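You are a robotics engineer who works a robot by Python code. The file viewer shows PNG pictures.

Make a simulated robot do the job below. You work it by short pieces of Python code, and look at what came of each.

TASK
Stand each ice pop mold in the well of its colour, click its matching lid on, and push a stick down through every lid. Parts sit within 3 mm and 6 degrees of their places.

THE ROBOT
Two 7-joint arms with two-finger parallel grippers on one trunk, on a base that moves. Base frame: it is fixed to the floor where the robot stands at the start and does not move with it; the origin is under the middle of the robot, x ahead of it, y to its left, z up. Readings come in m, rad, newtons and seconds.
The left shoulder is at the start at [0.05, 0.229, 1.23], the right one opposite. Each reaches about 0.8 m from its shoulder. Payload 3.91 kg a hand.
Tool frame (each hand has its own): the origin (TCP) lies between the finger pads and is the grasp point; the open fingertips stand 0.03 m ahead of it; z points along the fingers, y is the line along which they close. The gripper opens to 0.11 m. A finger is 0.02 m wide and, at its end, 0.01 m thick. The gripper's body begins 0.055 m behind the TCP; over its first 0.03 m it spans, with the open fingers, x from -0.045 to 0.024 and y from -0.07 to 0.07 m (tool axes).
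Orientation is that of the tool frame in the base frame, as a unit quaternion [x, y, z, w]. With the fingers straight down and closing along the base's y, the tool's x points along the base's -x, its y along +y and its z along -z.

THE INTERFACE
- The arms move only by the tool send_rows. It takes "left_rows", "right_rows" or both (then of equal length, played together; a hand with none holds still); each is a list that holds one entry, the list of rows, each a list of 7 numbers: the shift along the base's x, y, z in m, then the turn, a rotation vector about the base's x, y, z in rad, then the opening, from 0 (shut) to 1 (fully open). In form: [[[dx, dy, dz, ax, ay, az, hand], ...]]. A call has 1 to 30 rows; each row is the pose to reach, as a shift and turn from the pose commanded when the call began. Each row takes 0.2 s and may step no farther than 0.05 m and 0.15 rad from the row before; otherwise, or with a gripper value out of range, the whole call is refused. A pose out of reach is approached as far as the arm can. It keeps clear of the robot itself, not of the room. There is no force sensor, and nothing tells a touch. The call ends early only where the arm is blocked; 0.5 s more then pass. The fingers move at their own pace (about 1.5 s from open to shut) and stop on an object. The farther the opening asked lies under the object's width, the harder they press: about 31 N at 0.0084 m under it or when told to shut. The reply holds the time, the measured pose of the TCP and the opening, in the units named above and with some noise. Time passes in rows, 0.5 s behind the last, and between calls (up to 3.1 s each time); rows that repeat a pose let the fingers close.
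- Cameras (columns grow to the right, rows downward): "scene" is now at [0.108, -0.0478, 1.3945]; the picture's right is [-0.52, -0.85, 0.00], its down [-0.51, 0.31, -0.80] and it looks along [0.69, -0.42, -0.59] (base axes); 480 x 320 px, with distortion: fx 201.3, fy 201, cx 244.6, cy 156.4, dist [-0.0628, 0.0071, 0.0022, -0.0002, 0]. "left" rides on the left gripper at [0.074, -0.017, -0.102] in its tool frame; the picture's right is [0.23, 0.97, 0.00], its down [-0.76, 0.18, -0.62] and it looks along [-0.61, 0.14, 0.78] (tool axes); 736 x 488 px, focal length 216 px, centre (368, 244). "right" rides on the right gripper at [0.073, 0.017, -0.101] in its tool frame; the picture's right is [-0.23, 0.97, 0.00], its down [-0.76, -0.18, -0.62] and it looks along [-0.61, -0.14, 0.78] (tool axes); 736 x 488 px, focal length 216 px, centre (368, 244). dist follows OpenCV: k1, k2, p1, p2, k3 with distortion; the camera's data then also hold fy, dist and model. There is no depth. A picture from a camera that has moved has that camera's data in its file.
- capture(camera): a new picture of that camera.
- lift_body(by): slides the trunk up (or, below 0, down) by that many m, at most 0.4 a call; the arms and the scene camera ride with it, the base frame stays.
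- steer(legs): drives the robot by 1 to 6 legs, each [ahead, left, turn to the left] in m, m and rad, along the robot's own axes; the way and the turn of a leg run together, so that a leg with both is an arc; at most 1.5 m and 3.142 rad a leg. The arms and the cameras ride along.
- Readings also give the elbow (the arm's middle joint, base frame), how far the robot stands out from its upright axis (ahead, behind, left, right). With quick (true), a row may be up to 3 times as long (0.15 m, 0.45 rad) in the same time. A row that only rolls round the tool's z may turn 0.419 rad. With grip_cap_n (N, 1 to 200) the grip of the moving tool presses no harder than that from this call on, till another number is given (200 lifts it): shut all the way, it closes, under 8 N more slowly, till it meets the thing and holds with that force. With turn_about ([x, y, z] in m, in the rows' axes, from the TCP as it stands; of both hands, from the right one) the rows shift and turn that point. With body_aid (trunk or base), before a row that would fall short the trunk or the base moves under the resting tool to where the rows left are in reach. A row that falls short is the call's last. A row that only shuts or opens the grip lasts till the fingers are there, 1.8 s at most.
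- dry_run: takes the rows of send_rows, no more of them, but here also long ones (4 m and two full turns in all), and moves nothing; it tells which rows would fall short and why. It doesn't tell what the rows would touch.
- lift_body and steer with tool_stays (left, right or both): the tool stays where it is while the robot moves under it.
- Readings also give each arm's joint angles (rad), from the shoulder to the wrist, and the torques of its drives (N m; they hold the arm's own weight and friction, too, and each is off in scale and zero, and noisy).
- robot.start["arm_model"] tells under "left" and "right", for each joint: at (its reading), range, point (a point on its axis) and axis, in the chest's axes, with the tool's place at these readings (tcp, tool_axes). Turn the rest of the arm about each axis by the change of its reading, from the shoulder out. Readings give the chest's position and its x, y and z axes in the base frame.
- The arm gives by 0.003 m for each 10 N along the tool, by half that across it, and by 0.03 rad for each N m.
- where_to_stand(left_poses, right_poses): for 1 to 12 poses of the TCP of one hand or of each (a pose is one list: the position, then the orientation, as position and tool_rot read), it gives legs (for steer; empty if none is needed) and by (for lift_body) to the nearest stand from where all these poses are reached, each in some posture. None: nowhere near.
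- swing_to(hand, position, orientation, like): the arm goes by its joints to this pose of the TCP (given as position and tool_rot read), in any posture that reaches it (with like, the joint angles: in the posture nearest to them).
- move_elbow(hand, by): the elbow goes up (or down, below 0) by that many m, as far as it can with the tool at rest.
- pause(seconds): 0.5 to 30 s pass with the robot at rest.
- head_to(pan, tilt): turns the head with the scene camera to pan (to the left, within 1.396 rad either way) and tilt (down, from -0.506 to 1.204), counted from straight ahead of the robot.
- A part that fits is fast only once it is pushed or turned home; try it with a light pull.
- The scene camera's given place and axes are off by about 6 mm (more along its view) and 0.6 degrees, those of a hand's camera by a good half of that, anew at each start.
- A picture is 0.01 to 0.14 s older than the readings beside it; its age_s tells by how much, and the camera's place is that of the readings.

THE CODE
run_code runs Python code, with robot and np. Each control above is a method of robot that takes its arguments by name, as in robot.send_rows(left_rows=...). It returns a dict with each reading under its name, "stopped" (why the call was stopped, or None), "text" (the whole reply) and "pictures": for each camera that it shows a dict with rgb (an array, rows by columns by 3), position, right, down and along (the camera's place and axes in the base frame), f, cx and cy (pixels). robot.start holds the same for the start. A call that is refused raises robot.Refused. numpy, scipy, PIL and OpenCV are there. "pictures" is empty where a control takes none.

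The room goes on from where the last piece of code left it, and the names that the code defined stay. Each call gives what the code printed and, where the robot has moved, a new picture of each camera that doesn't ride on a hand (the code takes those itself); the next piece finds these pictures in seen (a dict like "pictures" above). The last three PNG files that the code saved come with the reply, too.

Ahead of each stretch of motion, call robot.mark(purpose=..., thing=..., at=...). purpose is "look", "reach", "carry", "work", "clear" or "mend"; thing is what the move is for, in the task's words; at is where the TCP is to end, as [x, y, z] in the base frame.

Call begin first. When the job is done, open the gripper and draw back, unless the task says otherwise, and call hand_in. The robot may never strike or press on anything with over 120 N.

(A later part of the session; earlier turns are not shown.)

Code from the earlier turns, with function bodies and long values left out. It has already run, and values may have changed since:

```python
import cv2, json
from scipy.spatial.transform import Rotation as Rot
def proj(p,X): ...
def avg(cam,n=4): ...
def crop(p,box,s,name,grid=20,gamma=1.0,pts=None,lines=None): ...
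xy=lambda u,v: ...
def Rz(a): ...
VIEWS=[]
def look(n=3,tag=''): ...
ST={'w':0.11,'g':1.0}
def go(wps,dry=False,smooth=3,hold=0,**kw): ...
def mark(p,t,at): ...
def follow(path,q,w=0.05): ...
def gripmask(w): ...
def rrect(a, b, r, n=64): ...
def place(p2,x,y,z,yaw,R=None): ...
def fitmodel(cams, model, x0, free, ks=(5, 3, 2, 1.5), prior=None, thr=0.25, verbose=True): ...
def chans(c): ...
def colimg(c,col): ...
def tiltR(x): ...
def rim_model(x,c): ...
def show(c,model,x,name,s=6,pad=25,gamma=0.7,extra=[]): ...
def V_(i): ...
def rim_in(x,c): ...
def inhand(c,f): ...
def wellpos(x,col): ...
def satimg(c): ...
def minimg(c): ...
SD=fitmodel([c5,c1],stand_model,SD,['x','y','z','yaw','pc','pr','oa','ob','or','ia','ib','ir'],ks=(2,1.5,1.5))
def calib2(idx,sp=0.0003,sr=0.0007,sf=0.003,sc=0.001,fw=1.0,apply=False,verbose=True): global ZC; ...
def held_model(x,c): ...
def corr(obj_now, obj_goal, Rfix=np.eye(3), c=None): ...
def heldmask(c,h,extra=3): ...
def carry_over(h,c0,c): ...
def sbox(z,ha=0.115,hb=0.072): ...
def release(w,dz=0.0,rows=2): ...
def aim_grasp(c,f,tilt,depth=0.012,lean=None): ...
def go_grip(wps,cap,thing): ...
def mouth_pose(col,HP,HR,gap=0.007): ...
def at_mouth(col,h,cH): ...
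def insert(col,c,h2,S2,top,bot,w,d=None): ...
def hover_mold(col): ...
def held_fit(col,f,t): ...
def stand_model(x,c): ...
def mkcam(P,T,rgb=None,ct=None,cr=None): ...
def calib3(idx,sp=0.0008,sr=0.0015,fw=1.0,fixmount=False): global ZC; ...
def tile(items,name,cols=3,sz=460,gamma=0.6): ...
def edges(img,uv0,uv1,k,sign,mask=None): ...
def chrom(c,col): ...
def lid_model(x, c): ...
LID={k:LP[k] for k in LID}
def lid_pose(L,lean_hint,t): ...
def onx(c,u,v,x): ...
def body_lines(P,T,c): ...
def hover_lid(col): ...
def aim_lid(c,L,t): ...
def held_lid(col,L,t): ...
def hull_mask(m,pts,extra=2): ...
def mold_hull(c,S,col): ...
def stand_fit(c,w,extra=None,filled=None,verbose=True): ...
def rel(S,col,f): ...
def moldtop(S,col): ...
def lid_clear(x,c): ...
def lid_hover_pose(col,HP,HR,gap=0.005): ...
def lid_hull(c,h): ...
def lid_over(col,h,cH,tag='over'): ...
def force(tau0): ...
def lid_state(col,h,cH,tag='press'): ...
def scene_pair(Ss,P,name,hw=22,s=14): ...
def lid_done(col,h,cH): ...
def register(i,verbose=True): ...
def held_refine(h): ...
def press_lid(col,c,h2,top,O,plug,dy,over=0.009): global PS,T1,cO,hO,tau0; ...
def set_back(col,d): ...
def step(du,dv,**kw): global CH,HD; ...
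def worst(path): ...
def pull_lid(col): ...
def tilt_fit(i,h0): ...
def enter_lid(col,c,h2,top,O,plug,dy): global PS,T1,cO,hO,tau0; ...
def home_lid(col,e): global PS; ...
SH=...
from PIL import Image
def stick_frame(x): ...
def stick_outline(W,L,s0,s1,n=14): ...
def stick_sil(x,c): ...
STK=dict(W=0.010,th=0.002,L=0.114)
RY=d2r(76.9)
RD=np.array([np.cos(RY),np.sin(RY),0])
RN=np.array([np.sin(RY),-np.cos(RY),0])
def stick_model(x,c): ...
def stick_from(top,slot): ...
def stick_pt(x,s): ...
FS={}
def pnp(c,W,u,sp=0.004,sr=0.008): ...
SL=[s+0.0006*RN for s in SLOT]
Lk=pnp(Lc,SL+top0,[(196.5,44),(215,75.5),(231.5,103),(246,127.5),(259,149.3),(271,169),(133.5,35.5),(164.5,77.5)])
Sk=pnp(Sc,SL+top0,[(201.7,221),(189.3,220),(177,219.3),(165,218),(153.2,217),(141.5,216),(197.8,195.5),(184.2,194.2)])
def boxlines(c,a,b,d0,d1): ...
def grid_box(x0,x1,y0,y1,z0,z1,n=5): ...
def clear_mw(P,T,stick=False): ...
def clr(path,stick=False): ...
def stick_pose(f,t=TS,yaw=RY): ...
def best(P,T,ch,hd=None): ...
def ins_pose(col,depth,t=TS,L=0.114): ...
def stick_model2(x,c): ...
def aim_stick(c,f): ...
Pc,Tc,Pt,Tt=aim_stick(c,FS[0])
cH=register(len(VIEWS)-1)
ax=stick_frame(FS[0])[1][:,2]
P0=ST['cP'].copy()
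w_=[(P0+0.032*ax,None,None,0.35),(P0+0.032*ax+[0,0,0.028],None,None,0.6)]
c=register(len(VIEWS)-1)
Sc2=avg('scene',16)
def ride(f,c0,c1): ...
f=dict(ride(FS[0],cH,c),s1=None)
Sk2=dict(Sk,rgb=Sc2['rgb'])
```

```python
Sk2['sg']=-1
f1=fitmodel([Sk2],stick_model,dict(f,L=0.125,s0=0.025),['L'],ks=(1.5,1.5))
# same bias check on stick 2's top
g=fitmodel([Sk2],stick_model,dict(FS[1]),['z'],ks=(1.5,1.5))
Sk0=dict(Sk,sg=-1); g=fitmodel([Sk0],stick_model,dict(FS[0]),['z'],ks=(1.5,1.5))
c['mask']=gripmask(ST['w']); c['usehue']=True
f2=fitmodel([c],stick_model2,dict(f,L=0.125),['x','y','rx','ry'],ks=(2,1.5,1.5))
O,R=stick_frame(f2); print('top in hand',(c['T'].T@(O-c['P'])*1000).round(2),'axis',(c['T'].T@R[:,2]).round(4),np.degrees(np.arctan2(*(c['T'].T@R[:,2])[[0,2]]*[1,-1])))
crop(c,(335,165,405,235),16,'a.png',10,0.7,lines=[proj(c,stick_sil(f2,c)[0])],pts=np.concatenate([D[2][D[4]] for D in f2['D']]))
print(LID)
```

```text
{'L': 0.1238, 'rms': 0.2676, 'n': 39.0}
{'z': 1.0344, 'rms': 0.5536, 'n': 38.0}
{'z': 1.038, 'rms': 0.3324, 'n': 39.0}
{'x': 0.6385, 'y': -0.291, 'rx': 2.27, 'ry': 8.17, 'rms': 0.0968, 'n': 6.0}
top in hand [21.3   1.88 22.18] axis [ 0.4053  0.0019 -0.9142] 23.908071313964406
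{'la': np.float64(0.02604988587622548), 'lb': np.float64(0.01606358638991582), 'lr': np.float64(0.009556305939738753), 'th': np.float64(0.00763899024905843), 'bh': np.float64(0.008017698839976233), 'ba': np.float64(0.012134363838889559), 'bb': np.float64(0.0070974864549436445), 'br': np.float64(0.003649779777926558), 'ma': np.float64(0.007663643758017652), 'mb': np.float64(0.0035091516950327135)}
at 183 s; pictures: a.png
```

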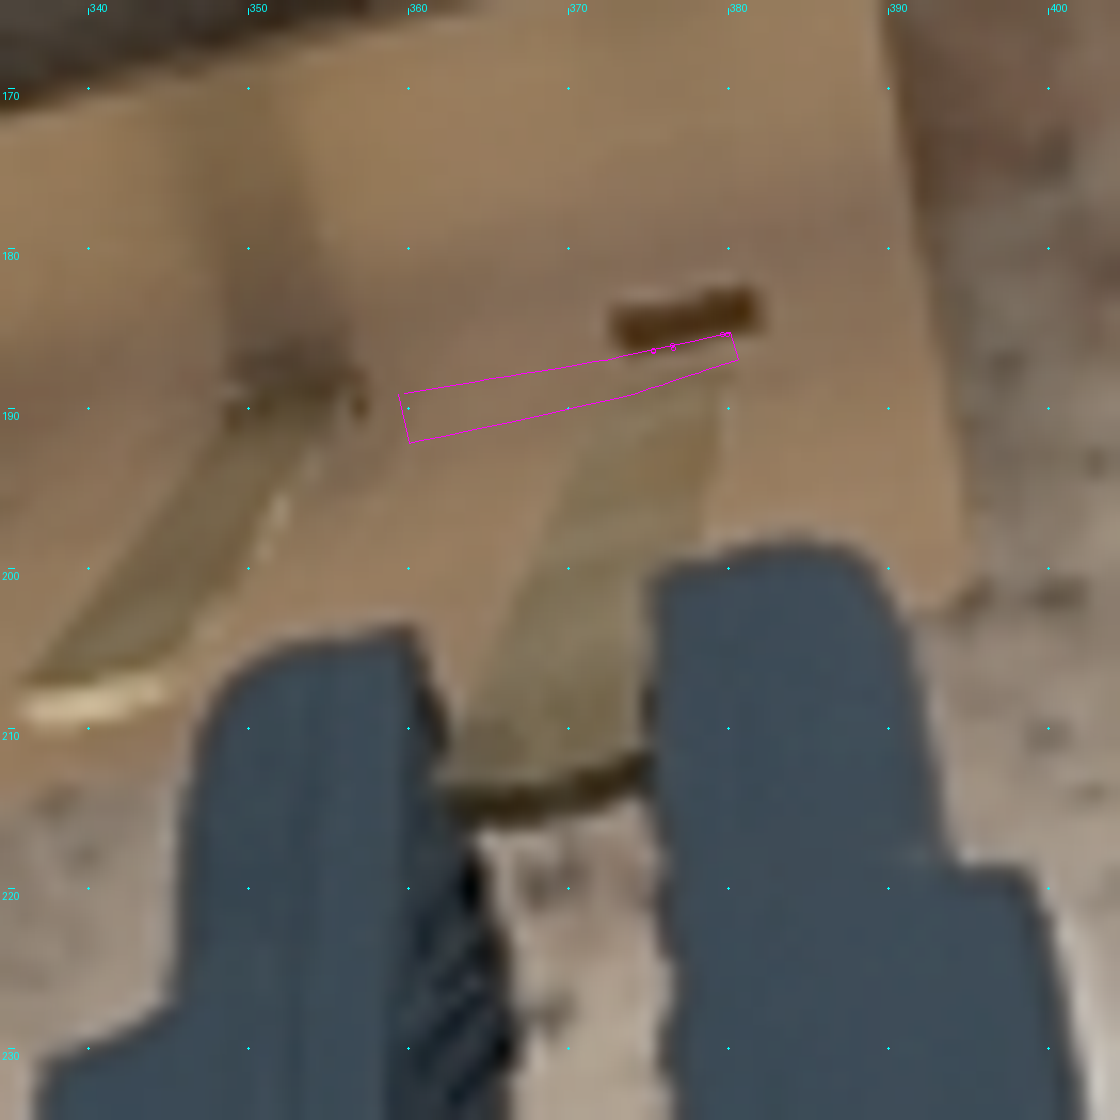

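```python
STK.update(W=0.0095,L=0.1245)
for k in FS: FS[k].update(L=0.1245,W=0.0095)
def fingermask(c,grow=1):
    f=c['rgb'].astype(np.float32); m=((f[...,2]>f[...,0]+2)&(f[...,1]>f[...,0])).astype(np.uint8)
    m&=(1-gripmask(ST['w'])); m=cv2.dilate(m,np.ones((2*grow+3,2*grow+3),np.uint8)); return 1-m
def hand_stick(x,c):
    # x: tx,tz top in the tool frame; bx,by tip; result as a world stick
    top=np.array([x['tx'],x.get('ty',0.0003),x['tz']]); dz=np.sqrt(STK['L']**2-(x['bx']-top[0])**2-(x['by']-top[1])**2)
    a=top-np.array([x['bx'],x['by'],top[2]+dz]); a/=np.linalg.norm(a); a=c['T']@a; O=c['P']+c['T']@top
    w=np.cross([0,0,1.],a); w*=np.arcsin(np.linalg.norm(w))/max(np.linalg.norm(w),1e-9); wd=Rot.from_rotvec(w).as_matrix().T@(-c['T'][:,1])
    return dict(STK,x=O[0],y=O[1],z=O[2],rx=w[0],ry=w[1],yaw=np.arctan2(wd[1],wd[0])+x.get('tw',0),s1=x.get('s1'))
def held_stick_model(x,c): return stick_model2(hand_stick(x,c),c)
def to_hand(f,c):
    t_=c['T'].T@(stick_pt(f,0)-c['P']); b=c['T'].T@(stick_pt(f,STK['L'])-c['P']); return dict(tx=t_[0],tz=t_[2],bx=b[0],by=b[1])
def hs_print(h): print('in hand: top x %.2f z %.2f tip x %.2f y %.2f mm; tilt %.2f roll %.2f deg'%(h['tx']*1e3,h['tz']*1e3,h['bx']*1e3,h['by']*1e3,np.degrees(np.arcsin((h['tx']-h['bx'])/STK['L'])),np.degrees((h['by']-0.0003)/STK['L'])))
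def hs_show(c,h,name='a.png',extra=[],box=(335,165,405,235),s=14):
    crop(c,box,s,name,10,0.7,lines=[proj(c,stick_sil(hand_stick(h,c),c)[0])]+[proj(c,np.r_[e,e[:1]]) for e in extra])
h0=to_hand(FS[0],cH); hs_print(h0)
c['mask']=fingermask(c); c['usehue']=True
hS=fitmodel([c],held_stick_model,h0,['tx','bx','by'],ks=(1.5,1.5),prior={k:(h0[k],0.001) for k in('tx','bx','by')}); hs_print(hS)
crop(c,(335,165,405,235),16,'a.png',10,0.7,lines=[proj(c,stick_sil(hand_stick(hS,c),c)[0])],pts=np.concatenate([D[2][D[4]] for D in hS['D']])); cL=c
```

```text
in hand: top x 5.43 z 17.80 tip x -31.10 y 1.29 mm; tilt 17.06 roll 0.46 deg
{'tx': 0.0054, 'bx': -0.0296, 'by': 0.0011, 'rms': 0.3463, 'n': 47.0}
in hand: top x 5.39 z 17.80 tip x -29.56 y 1.15 mm; tilt 16.30 roll 0.39 deg
at 183 s; pictures: a.png
```

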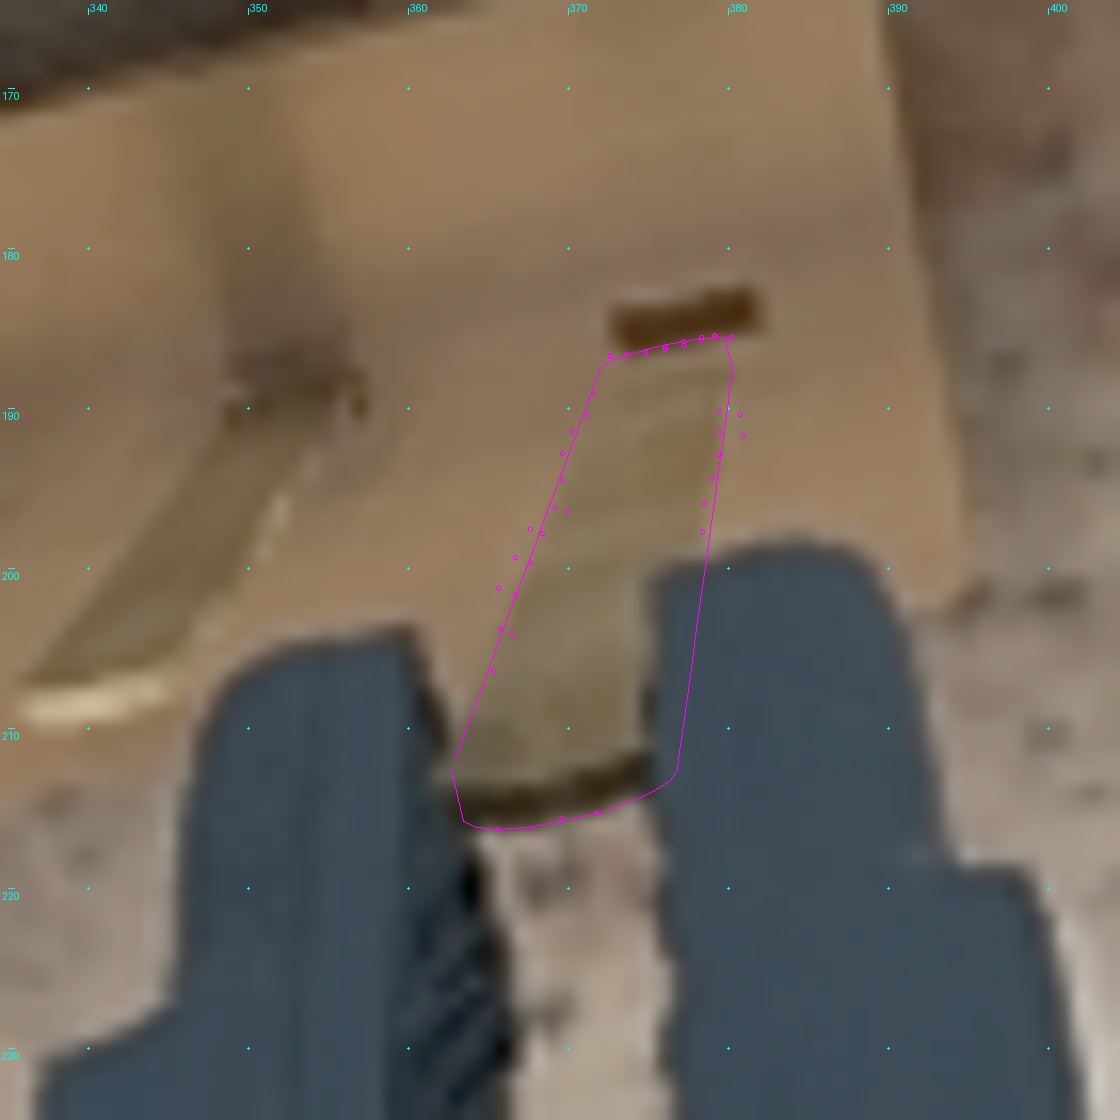

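```python
HB=0.0462+0.0076+0.0080   # boss top above the stand's plate
LOFF={'purple':(0.7,0.3),'orange':(-0.2,0.6),'red':(-0.7,1.2),'yellow':(-0.3,-0.55),'green':(0,0.3),'blue':(0,-0.6)}
def mouth(S,col): return wellpos(S,col)+Rz(S['yaw'])@np.r_[np.array(LOFF[col])/1000,HB]
def hand_axes(h):
    C=dict(P=np.zeros(3),T=np.eye(3)); top=np.array([h['tx'],0.0003,h['tz']]); dz=np.sqrt(STK['L']**2-(h['bx']-top[0])**2-(h['by']-top[1])**2)
    tip=np.array([h['bx'],h['by'],top[2]+dz]); a=(top-tip)/STK['L']; y=-np.array([0,1.,0]); y=y-(y@a)*a; y/=np.linalg.norm(y)
    return tip,np.stack([np.cross(y,a),y,a],1)
def over_pose(h,M,yaw,gap):
    tip,A=hand_axes(h); T=Rz(yaw)@A.T; return M+[0,0,gap]-T@tip,T
hS=dict(h0,by=0.00115)
Pw,Tw=over_pose(hS,mouth(SD,'yellow'),SD['yaw'],0.006); Pw=Pw+[-0.0003,0.0008,0.0015]; print(Pw,Tw.round(3))
P0=ST['cP']
wps=[(np.r_[xy(0.715,-0.26),1.155],None),(np.r_[xy(0.93,-0.36),1.183],Tw),(Pw+[-0.012,0,0.013],Tw),(Pw+[0,0,0.010],Tw,None,0.5),(Pw,Tw,None,0.2)]
path=go(wps,dry=True); print(clr(path,True)); print(worst(path)[-1]); q=follow(path[-2:],np.array([-0.4,2.0,0.1,0.8,-1.1,1.2,0.05]))
```

```text
[ 0.9765 -0.5601  1.1692] [[ 0.947  0.14   0.29 ]
 [ 0.132 -0.99   0.048]
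 [ 0.293 -0.007 -0.956]]
14 rows: every row is in reach
[ 51. 117.  63.]
[ 0.5827 -0.4935 -0.4004]
[ 0.977 -0.56   1.172] [-0.54  2.02  0.16  0.74 -1.    1.29  0.01] 0.0001 [ 0.62 -0.6   1.34] v -0.48
[ 0.977 -0.56   1.169] [-0.54  2.02  0.16  0.75 -1.01  1.29  0.01] 0.0000 [ 0.62 -0.6   1.34] v -0.48
at 183 s; pictures: scene
```

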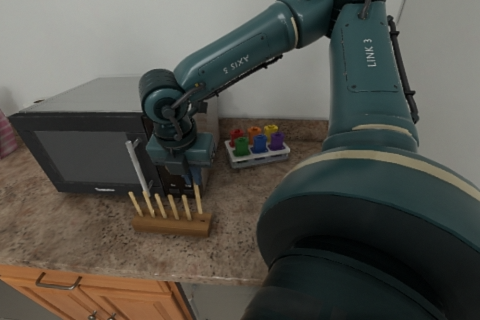

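```python
mark('carry','stick',Pw); go(wps)
def stick_hull(c,h): return proj(c,stick_sil(hand_stick(h,c),c)[0])
c=look(4,'stick 1 over yellow'); c=register(len(VIEWS)-1)
M=mouth(SD,'yellow'); Lm=dict(LID,col='yellow',x=M[0],y=M[1],z=M[2]-0.008,yaw=SD['yaw']+np.pi/2)
hs_show(c,hS,'a.png',[m[0] for m in lid_model(Lm,c)][2:],(340,160,410,230),16); crop(c,(340,160,410,230),16,'b.png',10,0.7)
```

```text
t 186.3 stopped None P [ 0.9757 -0.5634  1.1673] w 0.0091 q [ 1.31  1.19 -0.36  0.75 -2.41  1.78 -0.06] elbow [ 0.6507 -0.5772  1.219 ] v -0.455 chest [0.1596, -0.3519, 1.2297] tau [9.88, 3.36, 1.47, 4.32, 0.03, -0.44, -0.11]
  err to cmd mm [-0.9 -3.4 -1.9] deg [-0.27 -0.16  0.14]
   ["right joints allow a turn about the tool's z of: [3.142, -2.967]"]
register 547 [ 0.59  0.98  0.4   1.28 -0.14  0.69] mad 0.08
at 186 s; pictures: scene, a.png, b.png
```

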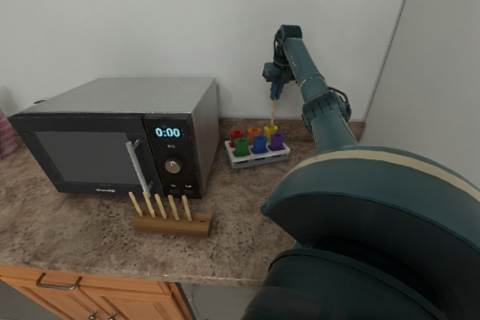

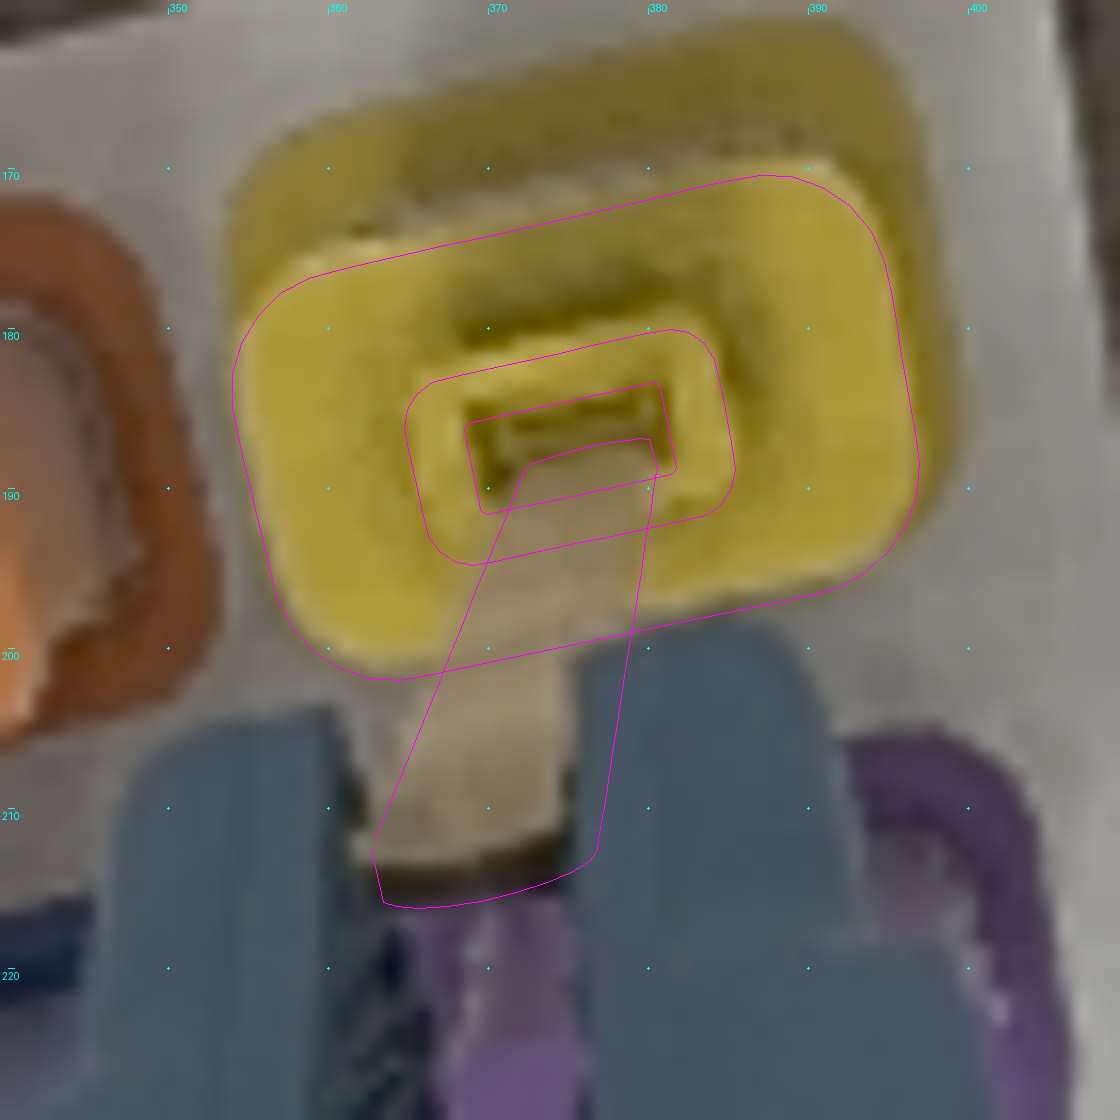

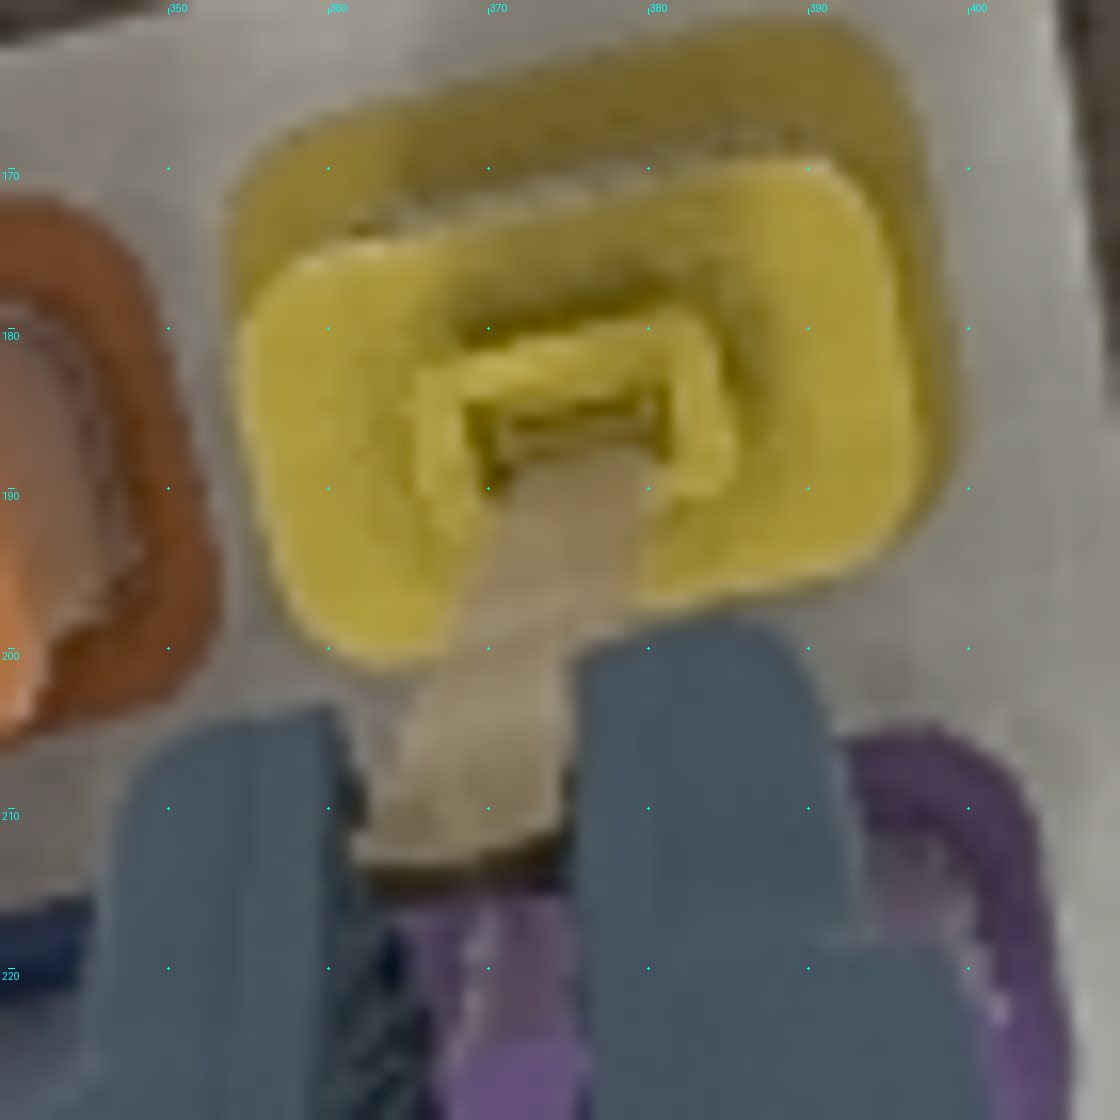

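```python
def boss_model(x,c):
    m=lid_model(x,c); p,n=rrect(x['la'],x['lb'],x['lr'])
    if 'Y' not in c: c['Y']=c['rgb'].astype(np.float32)@np.array([0.3,0.55,0.15],np.float32)
    return [m[0],m[3],m[4]]
def fit_over(c,col,h,fit_stick=True,name='a.png'):
    S=stand_fit(c,ST['w'],[stick_hull(c,h)],verbose=True); M=mouth(S,col)
    fm=fingermask(c)
    if fit_stick:
        chans(c); c['mask']=fm; c['usehue']=False
        def mdl(x,c):
            P,Po=stick_sil(hand_stick(x,c),c); return stick_model(hand_stick(x,c),c)+[(P,Po,colimg(c,col),1,None)]
        h=fitmodel([c],mdl,h,['tx','bx','by'],ks=(1.5,1.2),prior={k:(h[k],0.0004) for k in('tx','bx','by')}); hs_print(h)
    c['mask']=hull_mask(fm,stick_hull(c,h),1)
    Lm=fitmodel([c],boss_model,dict(LID,col=col,x=M[0],y=M[1],z=M[2]-0.008,yaw=S['yaw']+np.pi/2),['x','y','yaw'],ks=(2,1.5,1.2),prior={'yaw':(S['yaw']+np.pi/2,0.015)}); c.pop('mask')
    M=np.array([Lm['x'],Lm['y'],M[2]]); print('lid-well',rel(S,col,Lm).round(2))
    f=hand_stick(h,c); tip=stick_pt(f,STK['L']); d=Rz(-S['yaw'])@(tip-M)
    print('tip-mouth mm (far,left,up)',(d*1000).round(2),'stick lean deg',np.degrees([f['rx'],f['ry']]).round(2),'yaw',np.degrees((f['yaw']-Lm['yaw']+np.pi/2)%np.pi-np.pi/2).round(2))
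    hs_show(c,h,name,[m[0] for m in lid_model(Lm,c)][2:],(340,160,410,230),14)
    return S,Lm,M,h,tip
S,Lm,M,hS,tip=fit_over(c,'yellow',hS)
```

```text
{'x': 0.9462, 'y': -0.4935, 'z': 0.9612, 'yaw': 8.31, 'rms': 0.1318, 'n': 142.0}
{'tx': 0.0055, 'bx': -0.0316, 'by': 0.0003, 'rms': 0.4236, 'n': 55.0}
in hand: top x 5.52 z 17.80 tip x -31.60 y 0.31 mm; tilt 17.35 roll 0.00 deg
{'x': 0.9888, 'y': -0.56, 'yaw': 98.04, 'rms': 0.3909, 'n': 71.0}
lid-well [-0.21 -0.71 53.8  -0.27]
tip-mouth mm (far,left,up) [-2.51 -0.46  4.88] stick lean deg [0.15 0.16] yaw 0.19
at 186 s; pictures: a.png
```

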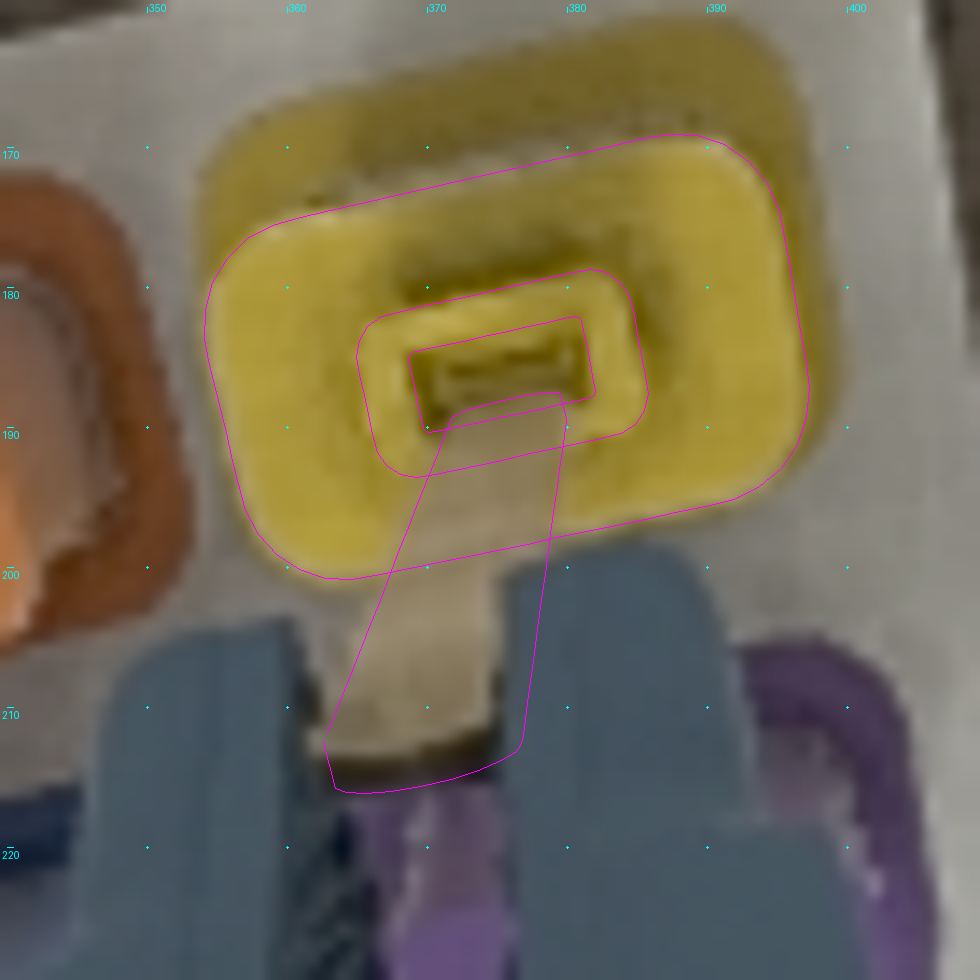

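```python
hS['by']=0.0007; tip=stick_pt(hand_stick(hS,c),STK['L'])
tau0=np.array(ST['r']['right_joint torques']); cO=c
P1=ST['cP']+np.r_[(M-tip)[:2],0]; gap=(tip-M)[2]; PM=P1-[0,0,gap]   # command at which the tip is level with the boss's top
w_=[(P1+[0,0,-0.002],None,None,0.05),(PM+[0,0,-0.012],None,None,0.1)]
go([(PM+[0,0,-0.03],None),(PM+[0,0,-0.10],None)],dry=True)
mark('work','stick',PM+[0,0,-0.07]); go(w_,smooth=2)
def stick_state(col,h,tag,name='a.png'):
    print('force',force(tau0).round(1))
    c=look(4,tag); S=stand_fit(c,ST['w'],[stick_hull(c,h)],verbose=False); M=mouth(S,col); f=hand_stick(h,c); tip=stick_pt(f,STK['L'])
    s=(f['z']-M[2]); d=Rz(-S['yaw'])@(stick_pt(f,min(s,STK['L']))-M)
    print('by hand: depth %.1f mm (commanded %.1f), top above boss %.1f; axis-mouth (far,left)'%((M-tip)[2]*1e3,(PM-ST['cP'])[2]*1e3,s*1e3),(d[:2]*1e3).round(2),'lean',np.degrees([f['rx'],f['ry']]).round(2))
    Lm=dict(LID,col=col,x=M[0],y=M[1],z=M[2]-0.008,yaw=S['yaw']+np.pi/2)
    hs_show(c,dict(h,s1=min(s,STK['L'])),name,[m[0] for m in lid_model(Lm,c)][2:],(330,160,415,235),12); return c,S,(M-tip)[2],d
c,S,dep,d=stick_state('yellow',hS,'stick 1 enter')
```

```text
5 rows: every row is in reach
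t 187.9 stopped None P [ 0.9784 -0.5595  1.1497] w 0.0091 q [ 1.24  1.19 -0.35  0.76 -2.38  1.75 -0.04] elbow [ 0.6499 -0.5837  1.208 ] v -0.462 chest [0.1595, -0.3519, 1.2297] tau [8.96, 4.64, 1.74, 4.64, 0.13, -0.39, -0.09]
  err to cmd mm [-0.5 -0.6 -2.6] deg [-0.12 -0.13  0.2 ]
   ["right joints allow a turn about the tool's z of: [3.142, -2.967]"]
force [1.2 1.6 0.1]
by hand: depth 12.3 mm (commanded 12.0), top above boss 112.2; axis-mouth (far,left) [1.19 1.54] lean [0.05 0.18]
at 188 s; pictures: scene, a.png
```

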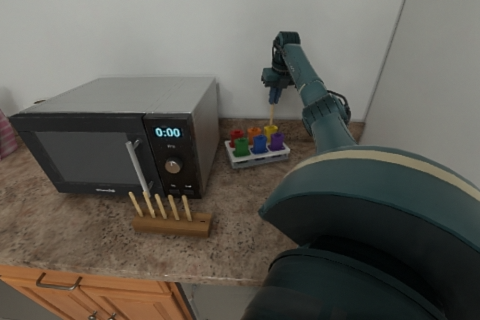

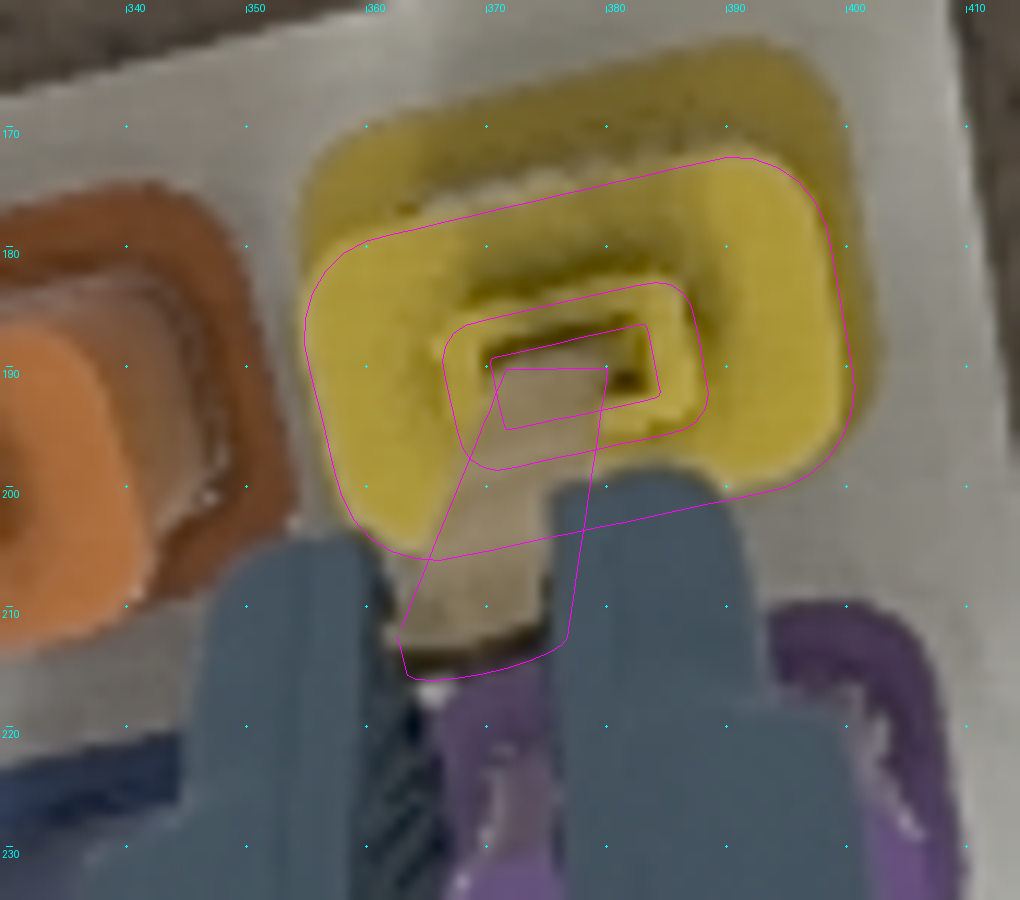

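```python
PM=PM-Rz(S['yaw'])@np.r_[0.55*d[:2],0]
go([(PM+[0,0,-0.024],None,None,0.15),(PM+[0,0,-0.05],None,None,0.22)],smooth=2)
c,S,dep,d=stick_state('yellow',hS,'stick 1 50')
```

```text
t 189.6 stopped None P [ 0.9794 -0.5608  1.1131] w 0.0091 q [ 1.03  1.23 -0.29  0.82 -2.26  1.67  0.  ] elbow [ 0.6395 -0.5983  1.1883] v -0.478 chest [0.1595, -0.3519, 1.2297] tau [8.49, 8.04, 2.25, 4.07, 0.11, -0.51, -0.16]
  err to cmd mm [ 1.1 -1.  -1.3] deg [-0.12 -0.18  0.08]
   ["right joints allow a turn about the tool's z of: [3.142, -2.967]"]
force [ 2.7  6.3 -1.8]
by hand: depth 49.5 mm (commanded 50.0), top above boss 75.0; axis-mouth (far,left) [0.02 0.78] lean [0.05 0.13]
at 190 s; pictures: scene, a.png
```

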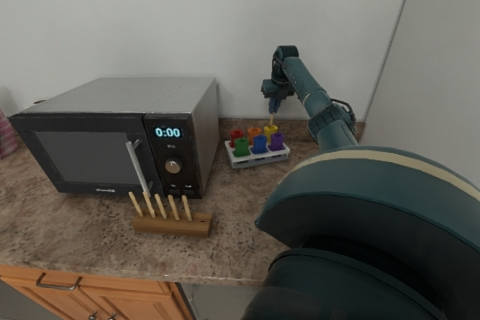

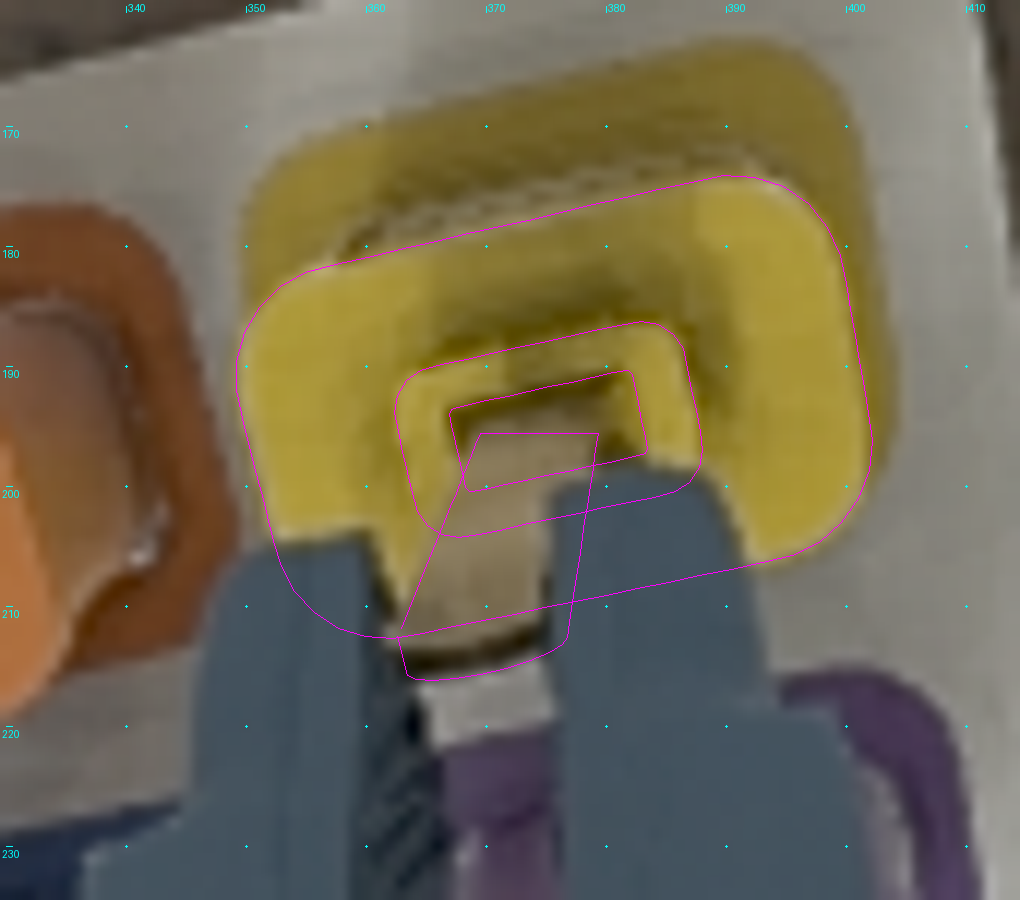

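```python
for D in (0.070,0.087,0.101):
    tau0=np.array(ST['r']['right_joint torques'])
    go([(PM+[0,0,-D],None,None,0.2)],smooth=2)
    c,S,dep,d=stick_state('yellow',hS,'stick 1 %d'%(D*1000))
    if D-dep>0.0028: break
Sb=avg('scene',10); scene_pair([SH,Sb],wellpos(SD,'yellow')+[0,0,0.07],'b.png',22,14)
```

```text
t 190.6 stopped None P [ 0.9794 -0.5618  1.0926] w 0.0091 q [ 0.95  1.24 -0.27  0.83 -2.22  1.62  0.02] elbow [ 0.6397 -0.6012  1.1838] v -0.481 chest [0.1595, -0.352, 1.2297] tau [8.71, 8.1, 2.58, 3.44, 0.08, -0.41, -0.1]
  err to cmd mm [ 1.  -2.  -1.7] deg [-0.15 -0.12  0.19]
   ["right joints allow a turn about the tool's z of: [3.142, -2.967]"]
force [-0.3  0.4  0.1]
by hand: depth 69.6 mm (commanded 70.0), top above boss 54.9; axis-mouth (far,left) [1.22 0.6 ] lean [0.01 0.19]
t 191.7 stopped None P [ 0.9788 -0.5604  1.0764] w 0.0091 q [ 0.85  1.23 -0.2   0.85 -2.22  1.59  0.03] elbow [ 0.6352 -0.5994  1.1747] v -0.480 chest [0.1595, -0.352, 1.2302] tau [9.19, 9.06, 2.16, 3.58, -0.02, -0.35, -0.17]
  err to cmd mm [ 0.4 -0.6 -1. ] deg [-0.17 -0.16  0.08]
   ["right joints allow a turn about the tool's z of: [3.142, -2.967]"]
force [ 0.8  0.8 -1.3]
by hand: depth 85.8 mm (commanded 87.0), top above boss 38.7; axis-mouth (far,left) [0.66 0.68] lean [-0.01  0.15]
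t 192.6 stopped None P [ 0.9783 -0.5606  1.064 ] w 0.0091 q [ 0.8   1.23 -0.19  0.86 -2.2   1.56  0.03] elbow [ 0.6328 -0.6051  1.1747] v -0.486 chest [0.1593, -0.3511, 1.2302] tau [6.18, 8.82, 1.86, 2.93, 0.12, -0.27, -0.05]
  err to cmd mm [-0.1 -0.9  0.6] deg [-0.06 -0.32  0.08]
   ["right joints allow a turn about the tool's z of: [3.142, -2.967]"]
force [1.3 1.9 4.1]
by hand: depth 97.7 mm (commanded 101.0), top above boss 26.8; axis-mouth (far,left) [0.27 0.35] lean [ 0.11 -0.01]
at 193 s; pictures: scene, a.png, b.png
```

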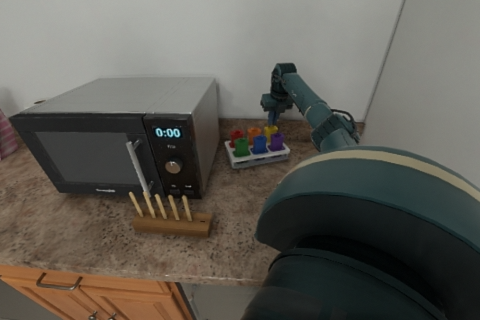

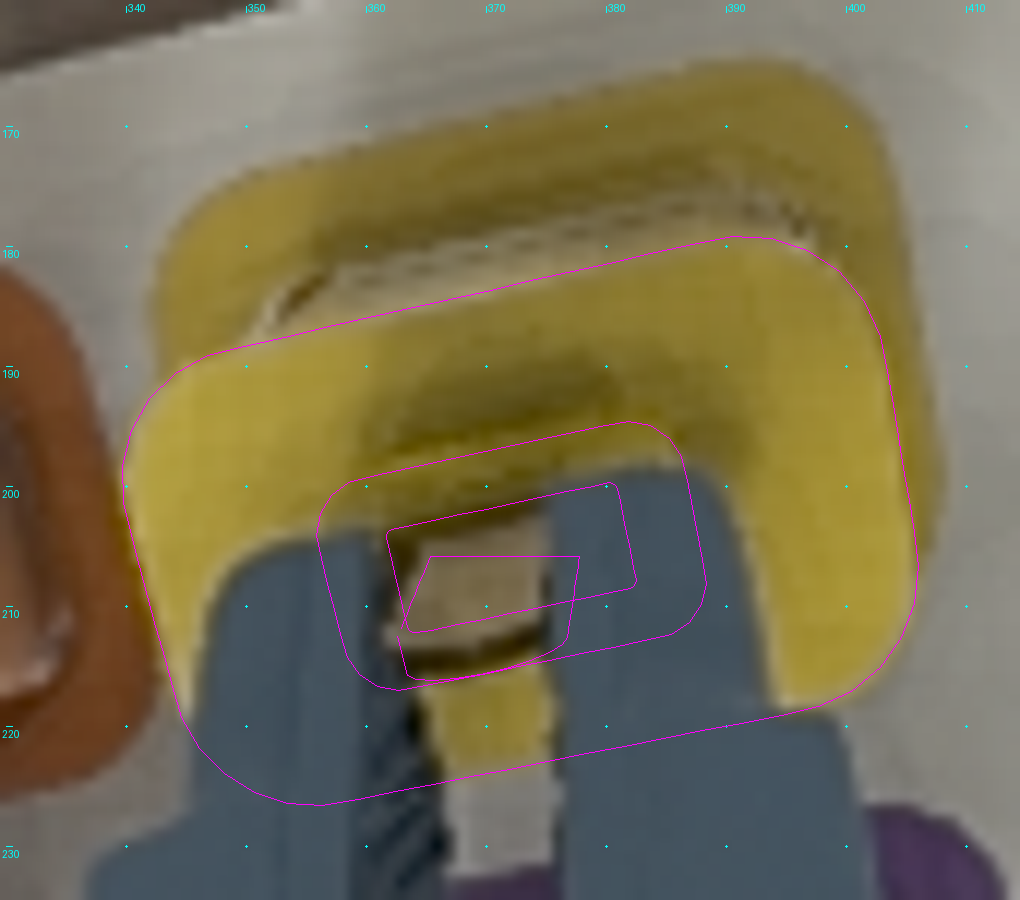

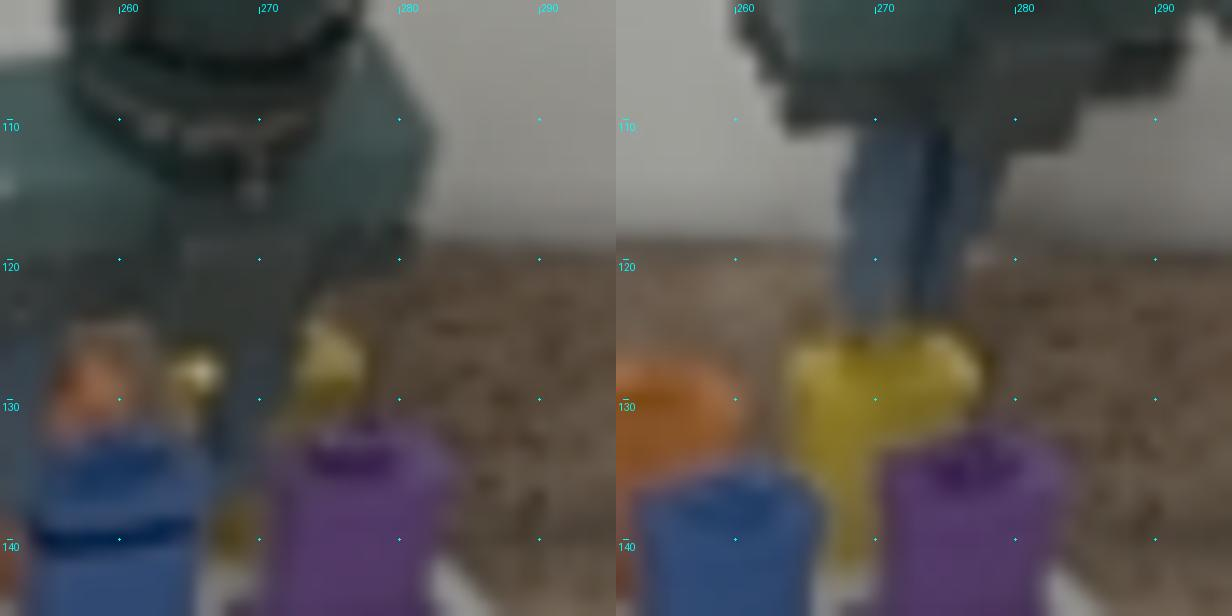

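```python
go([(PM+[0,0,-0.1065],None,None,0.1)],smooth=2)
cP_,S,dep,d=stick_state('yellow',hS,'stick 1 home','c.png')
mark('work','stick',PM+[0,0,-0.09])
go([(PM+[0,0,-0.0905],None,None,0.2)],smooth=2)
c,S,dep,d=stick_state('yellow',hS,'stick 1 pull')
def side(cs,name,box=(325,160,420,240),s=7,diff=True):
    A=[c_['rgb'][box[1]:box[3],box[0]:box[2]].astype(float) for c_ in cs]; im=np.concatenate([255*(a/255)**0.7 for a in A],1)
    if diff: im=np.concatenate([im,np.concatenate([np.clip(128+3*(a-A[0]),0,255) for a in A],1)],0)
    Image.fromarray(im.astype(np.uint8)).resize((im.shape[1]*s,im.shape[0]*s),Image.BICUBIC).save(name)
side([cP_,c],'b.png')
```

```text
t 193.4 stopped None P [ 0.9769 -0.5609  1.0635] w 0.0091 q [ 0.79  1.23 -0.19  0.86 -2.19  1.55  0.04] elbow [ 0.6339 -0.6054  1.169 ] v -0.486 chest [0.1573, -0.35, 1.2315] tau [2.78, 5.99, 0.6, 1.43, 0.19, 0.25, -0.06]
  err to cmd mm [-1.4 -1.1  5.7] deg [ 0.04 -0.56  0.04]
   ["right joints allow a turn about the tool's z of: [3.142, -2.967]"]
force [ 2.2  2.  12. ]
by hand: depth 98.0 mm (commanded 106.5), top above boss 26.5; axis-mouth (far,left) [-0.05  0.44] lean [ 0.21 -0.25]
t 194.4 stopped None P [ 0.9784 -0.5602  1.0727] w 0.0091 q [ 0.84  1.23 -0.21  0.85 -2.2   1.59  0.03] elbow [ 0.6333 -0.6037  1.1725] v -0.485 chest [0.1583, -0.35, 1.2302] tau [9.06, 9.31, 2.29, 3.25, -0.05, -0.37, -0.13]
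  err to cmd mm [ 0.1 -0.4 -1.1] deg [-0.08  0.16  0.03]
   ["right joints allow a turn about the tool's z of: [3.142, -2.967]"]
force [-0.3  0.7  0.2]
by hand: depth 89.8 mm (commanded 90.5), top above boss 34.7; axis-mouth (far,left) [-0.61  0.6 ] lean [0.08 0.47]
at 194 s; pictures: scene, c.png, a.png, b.png
```

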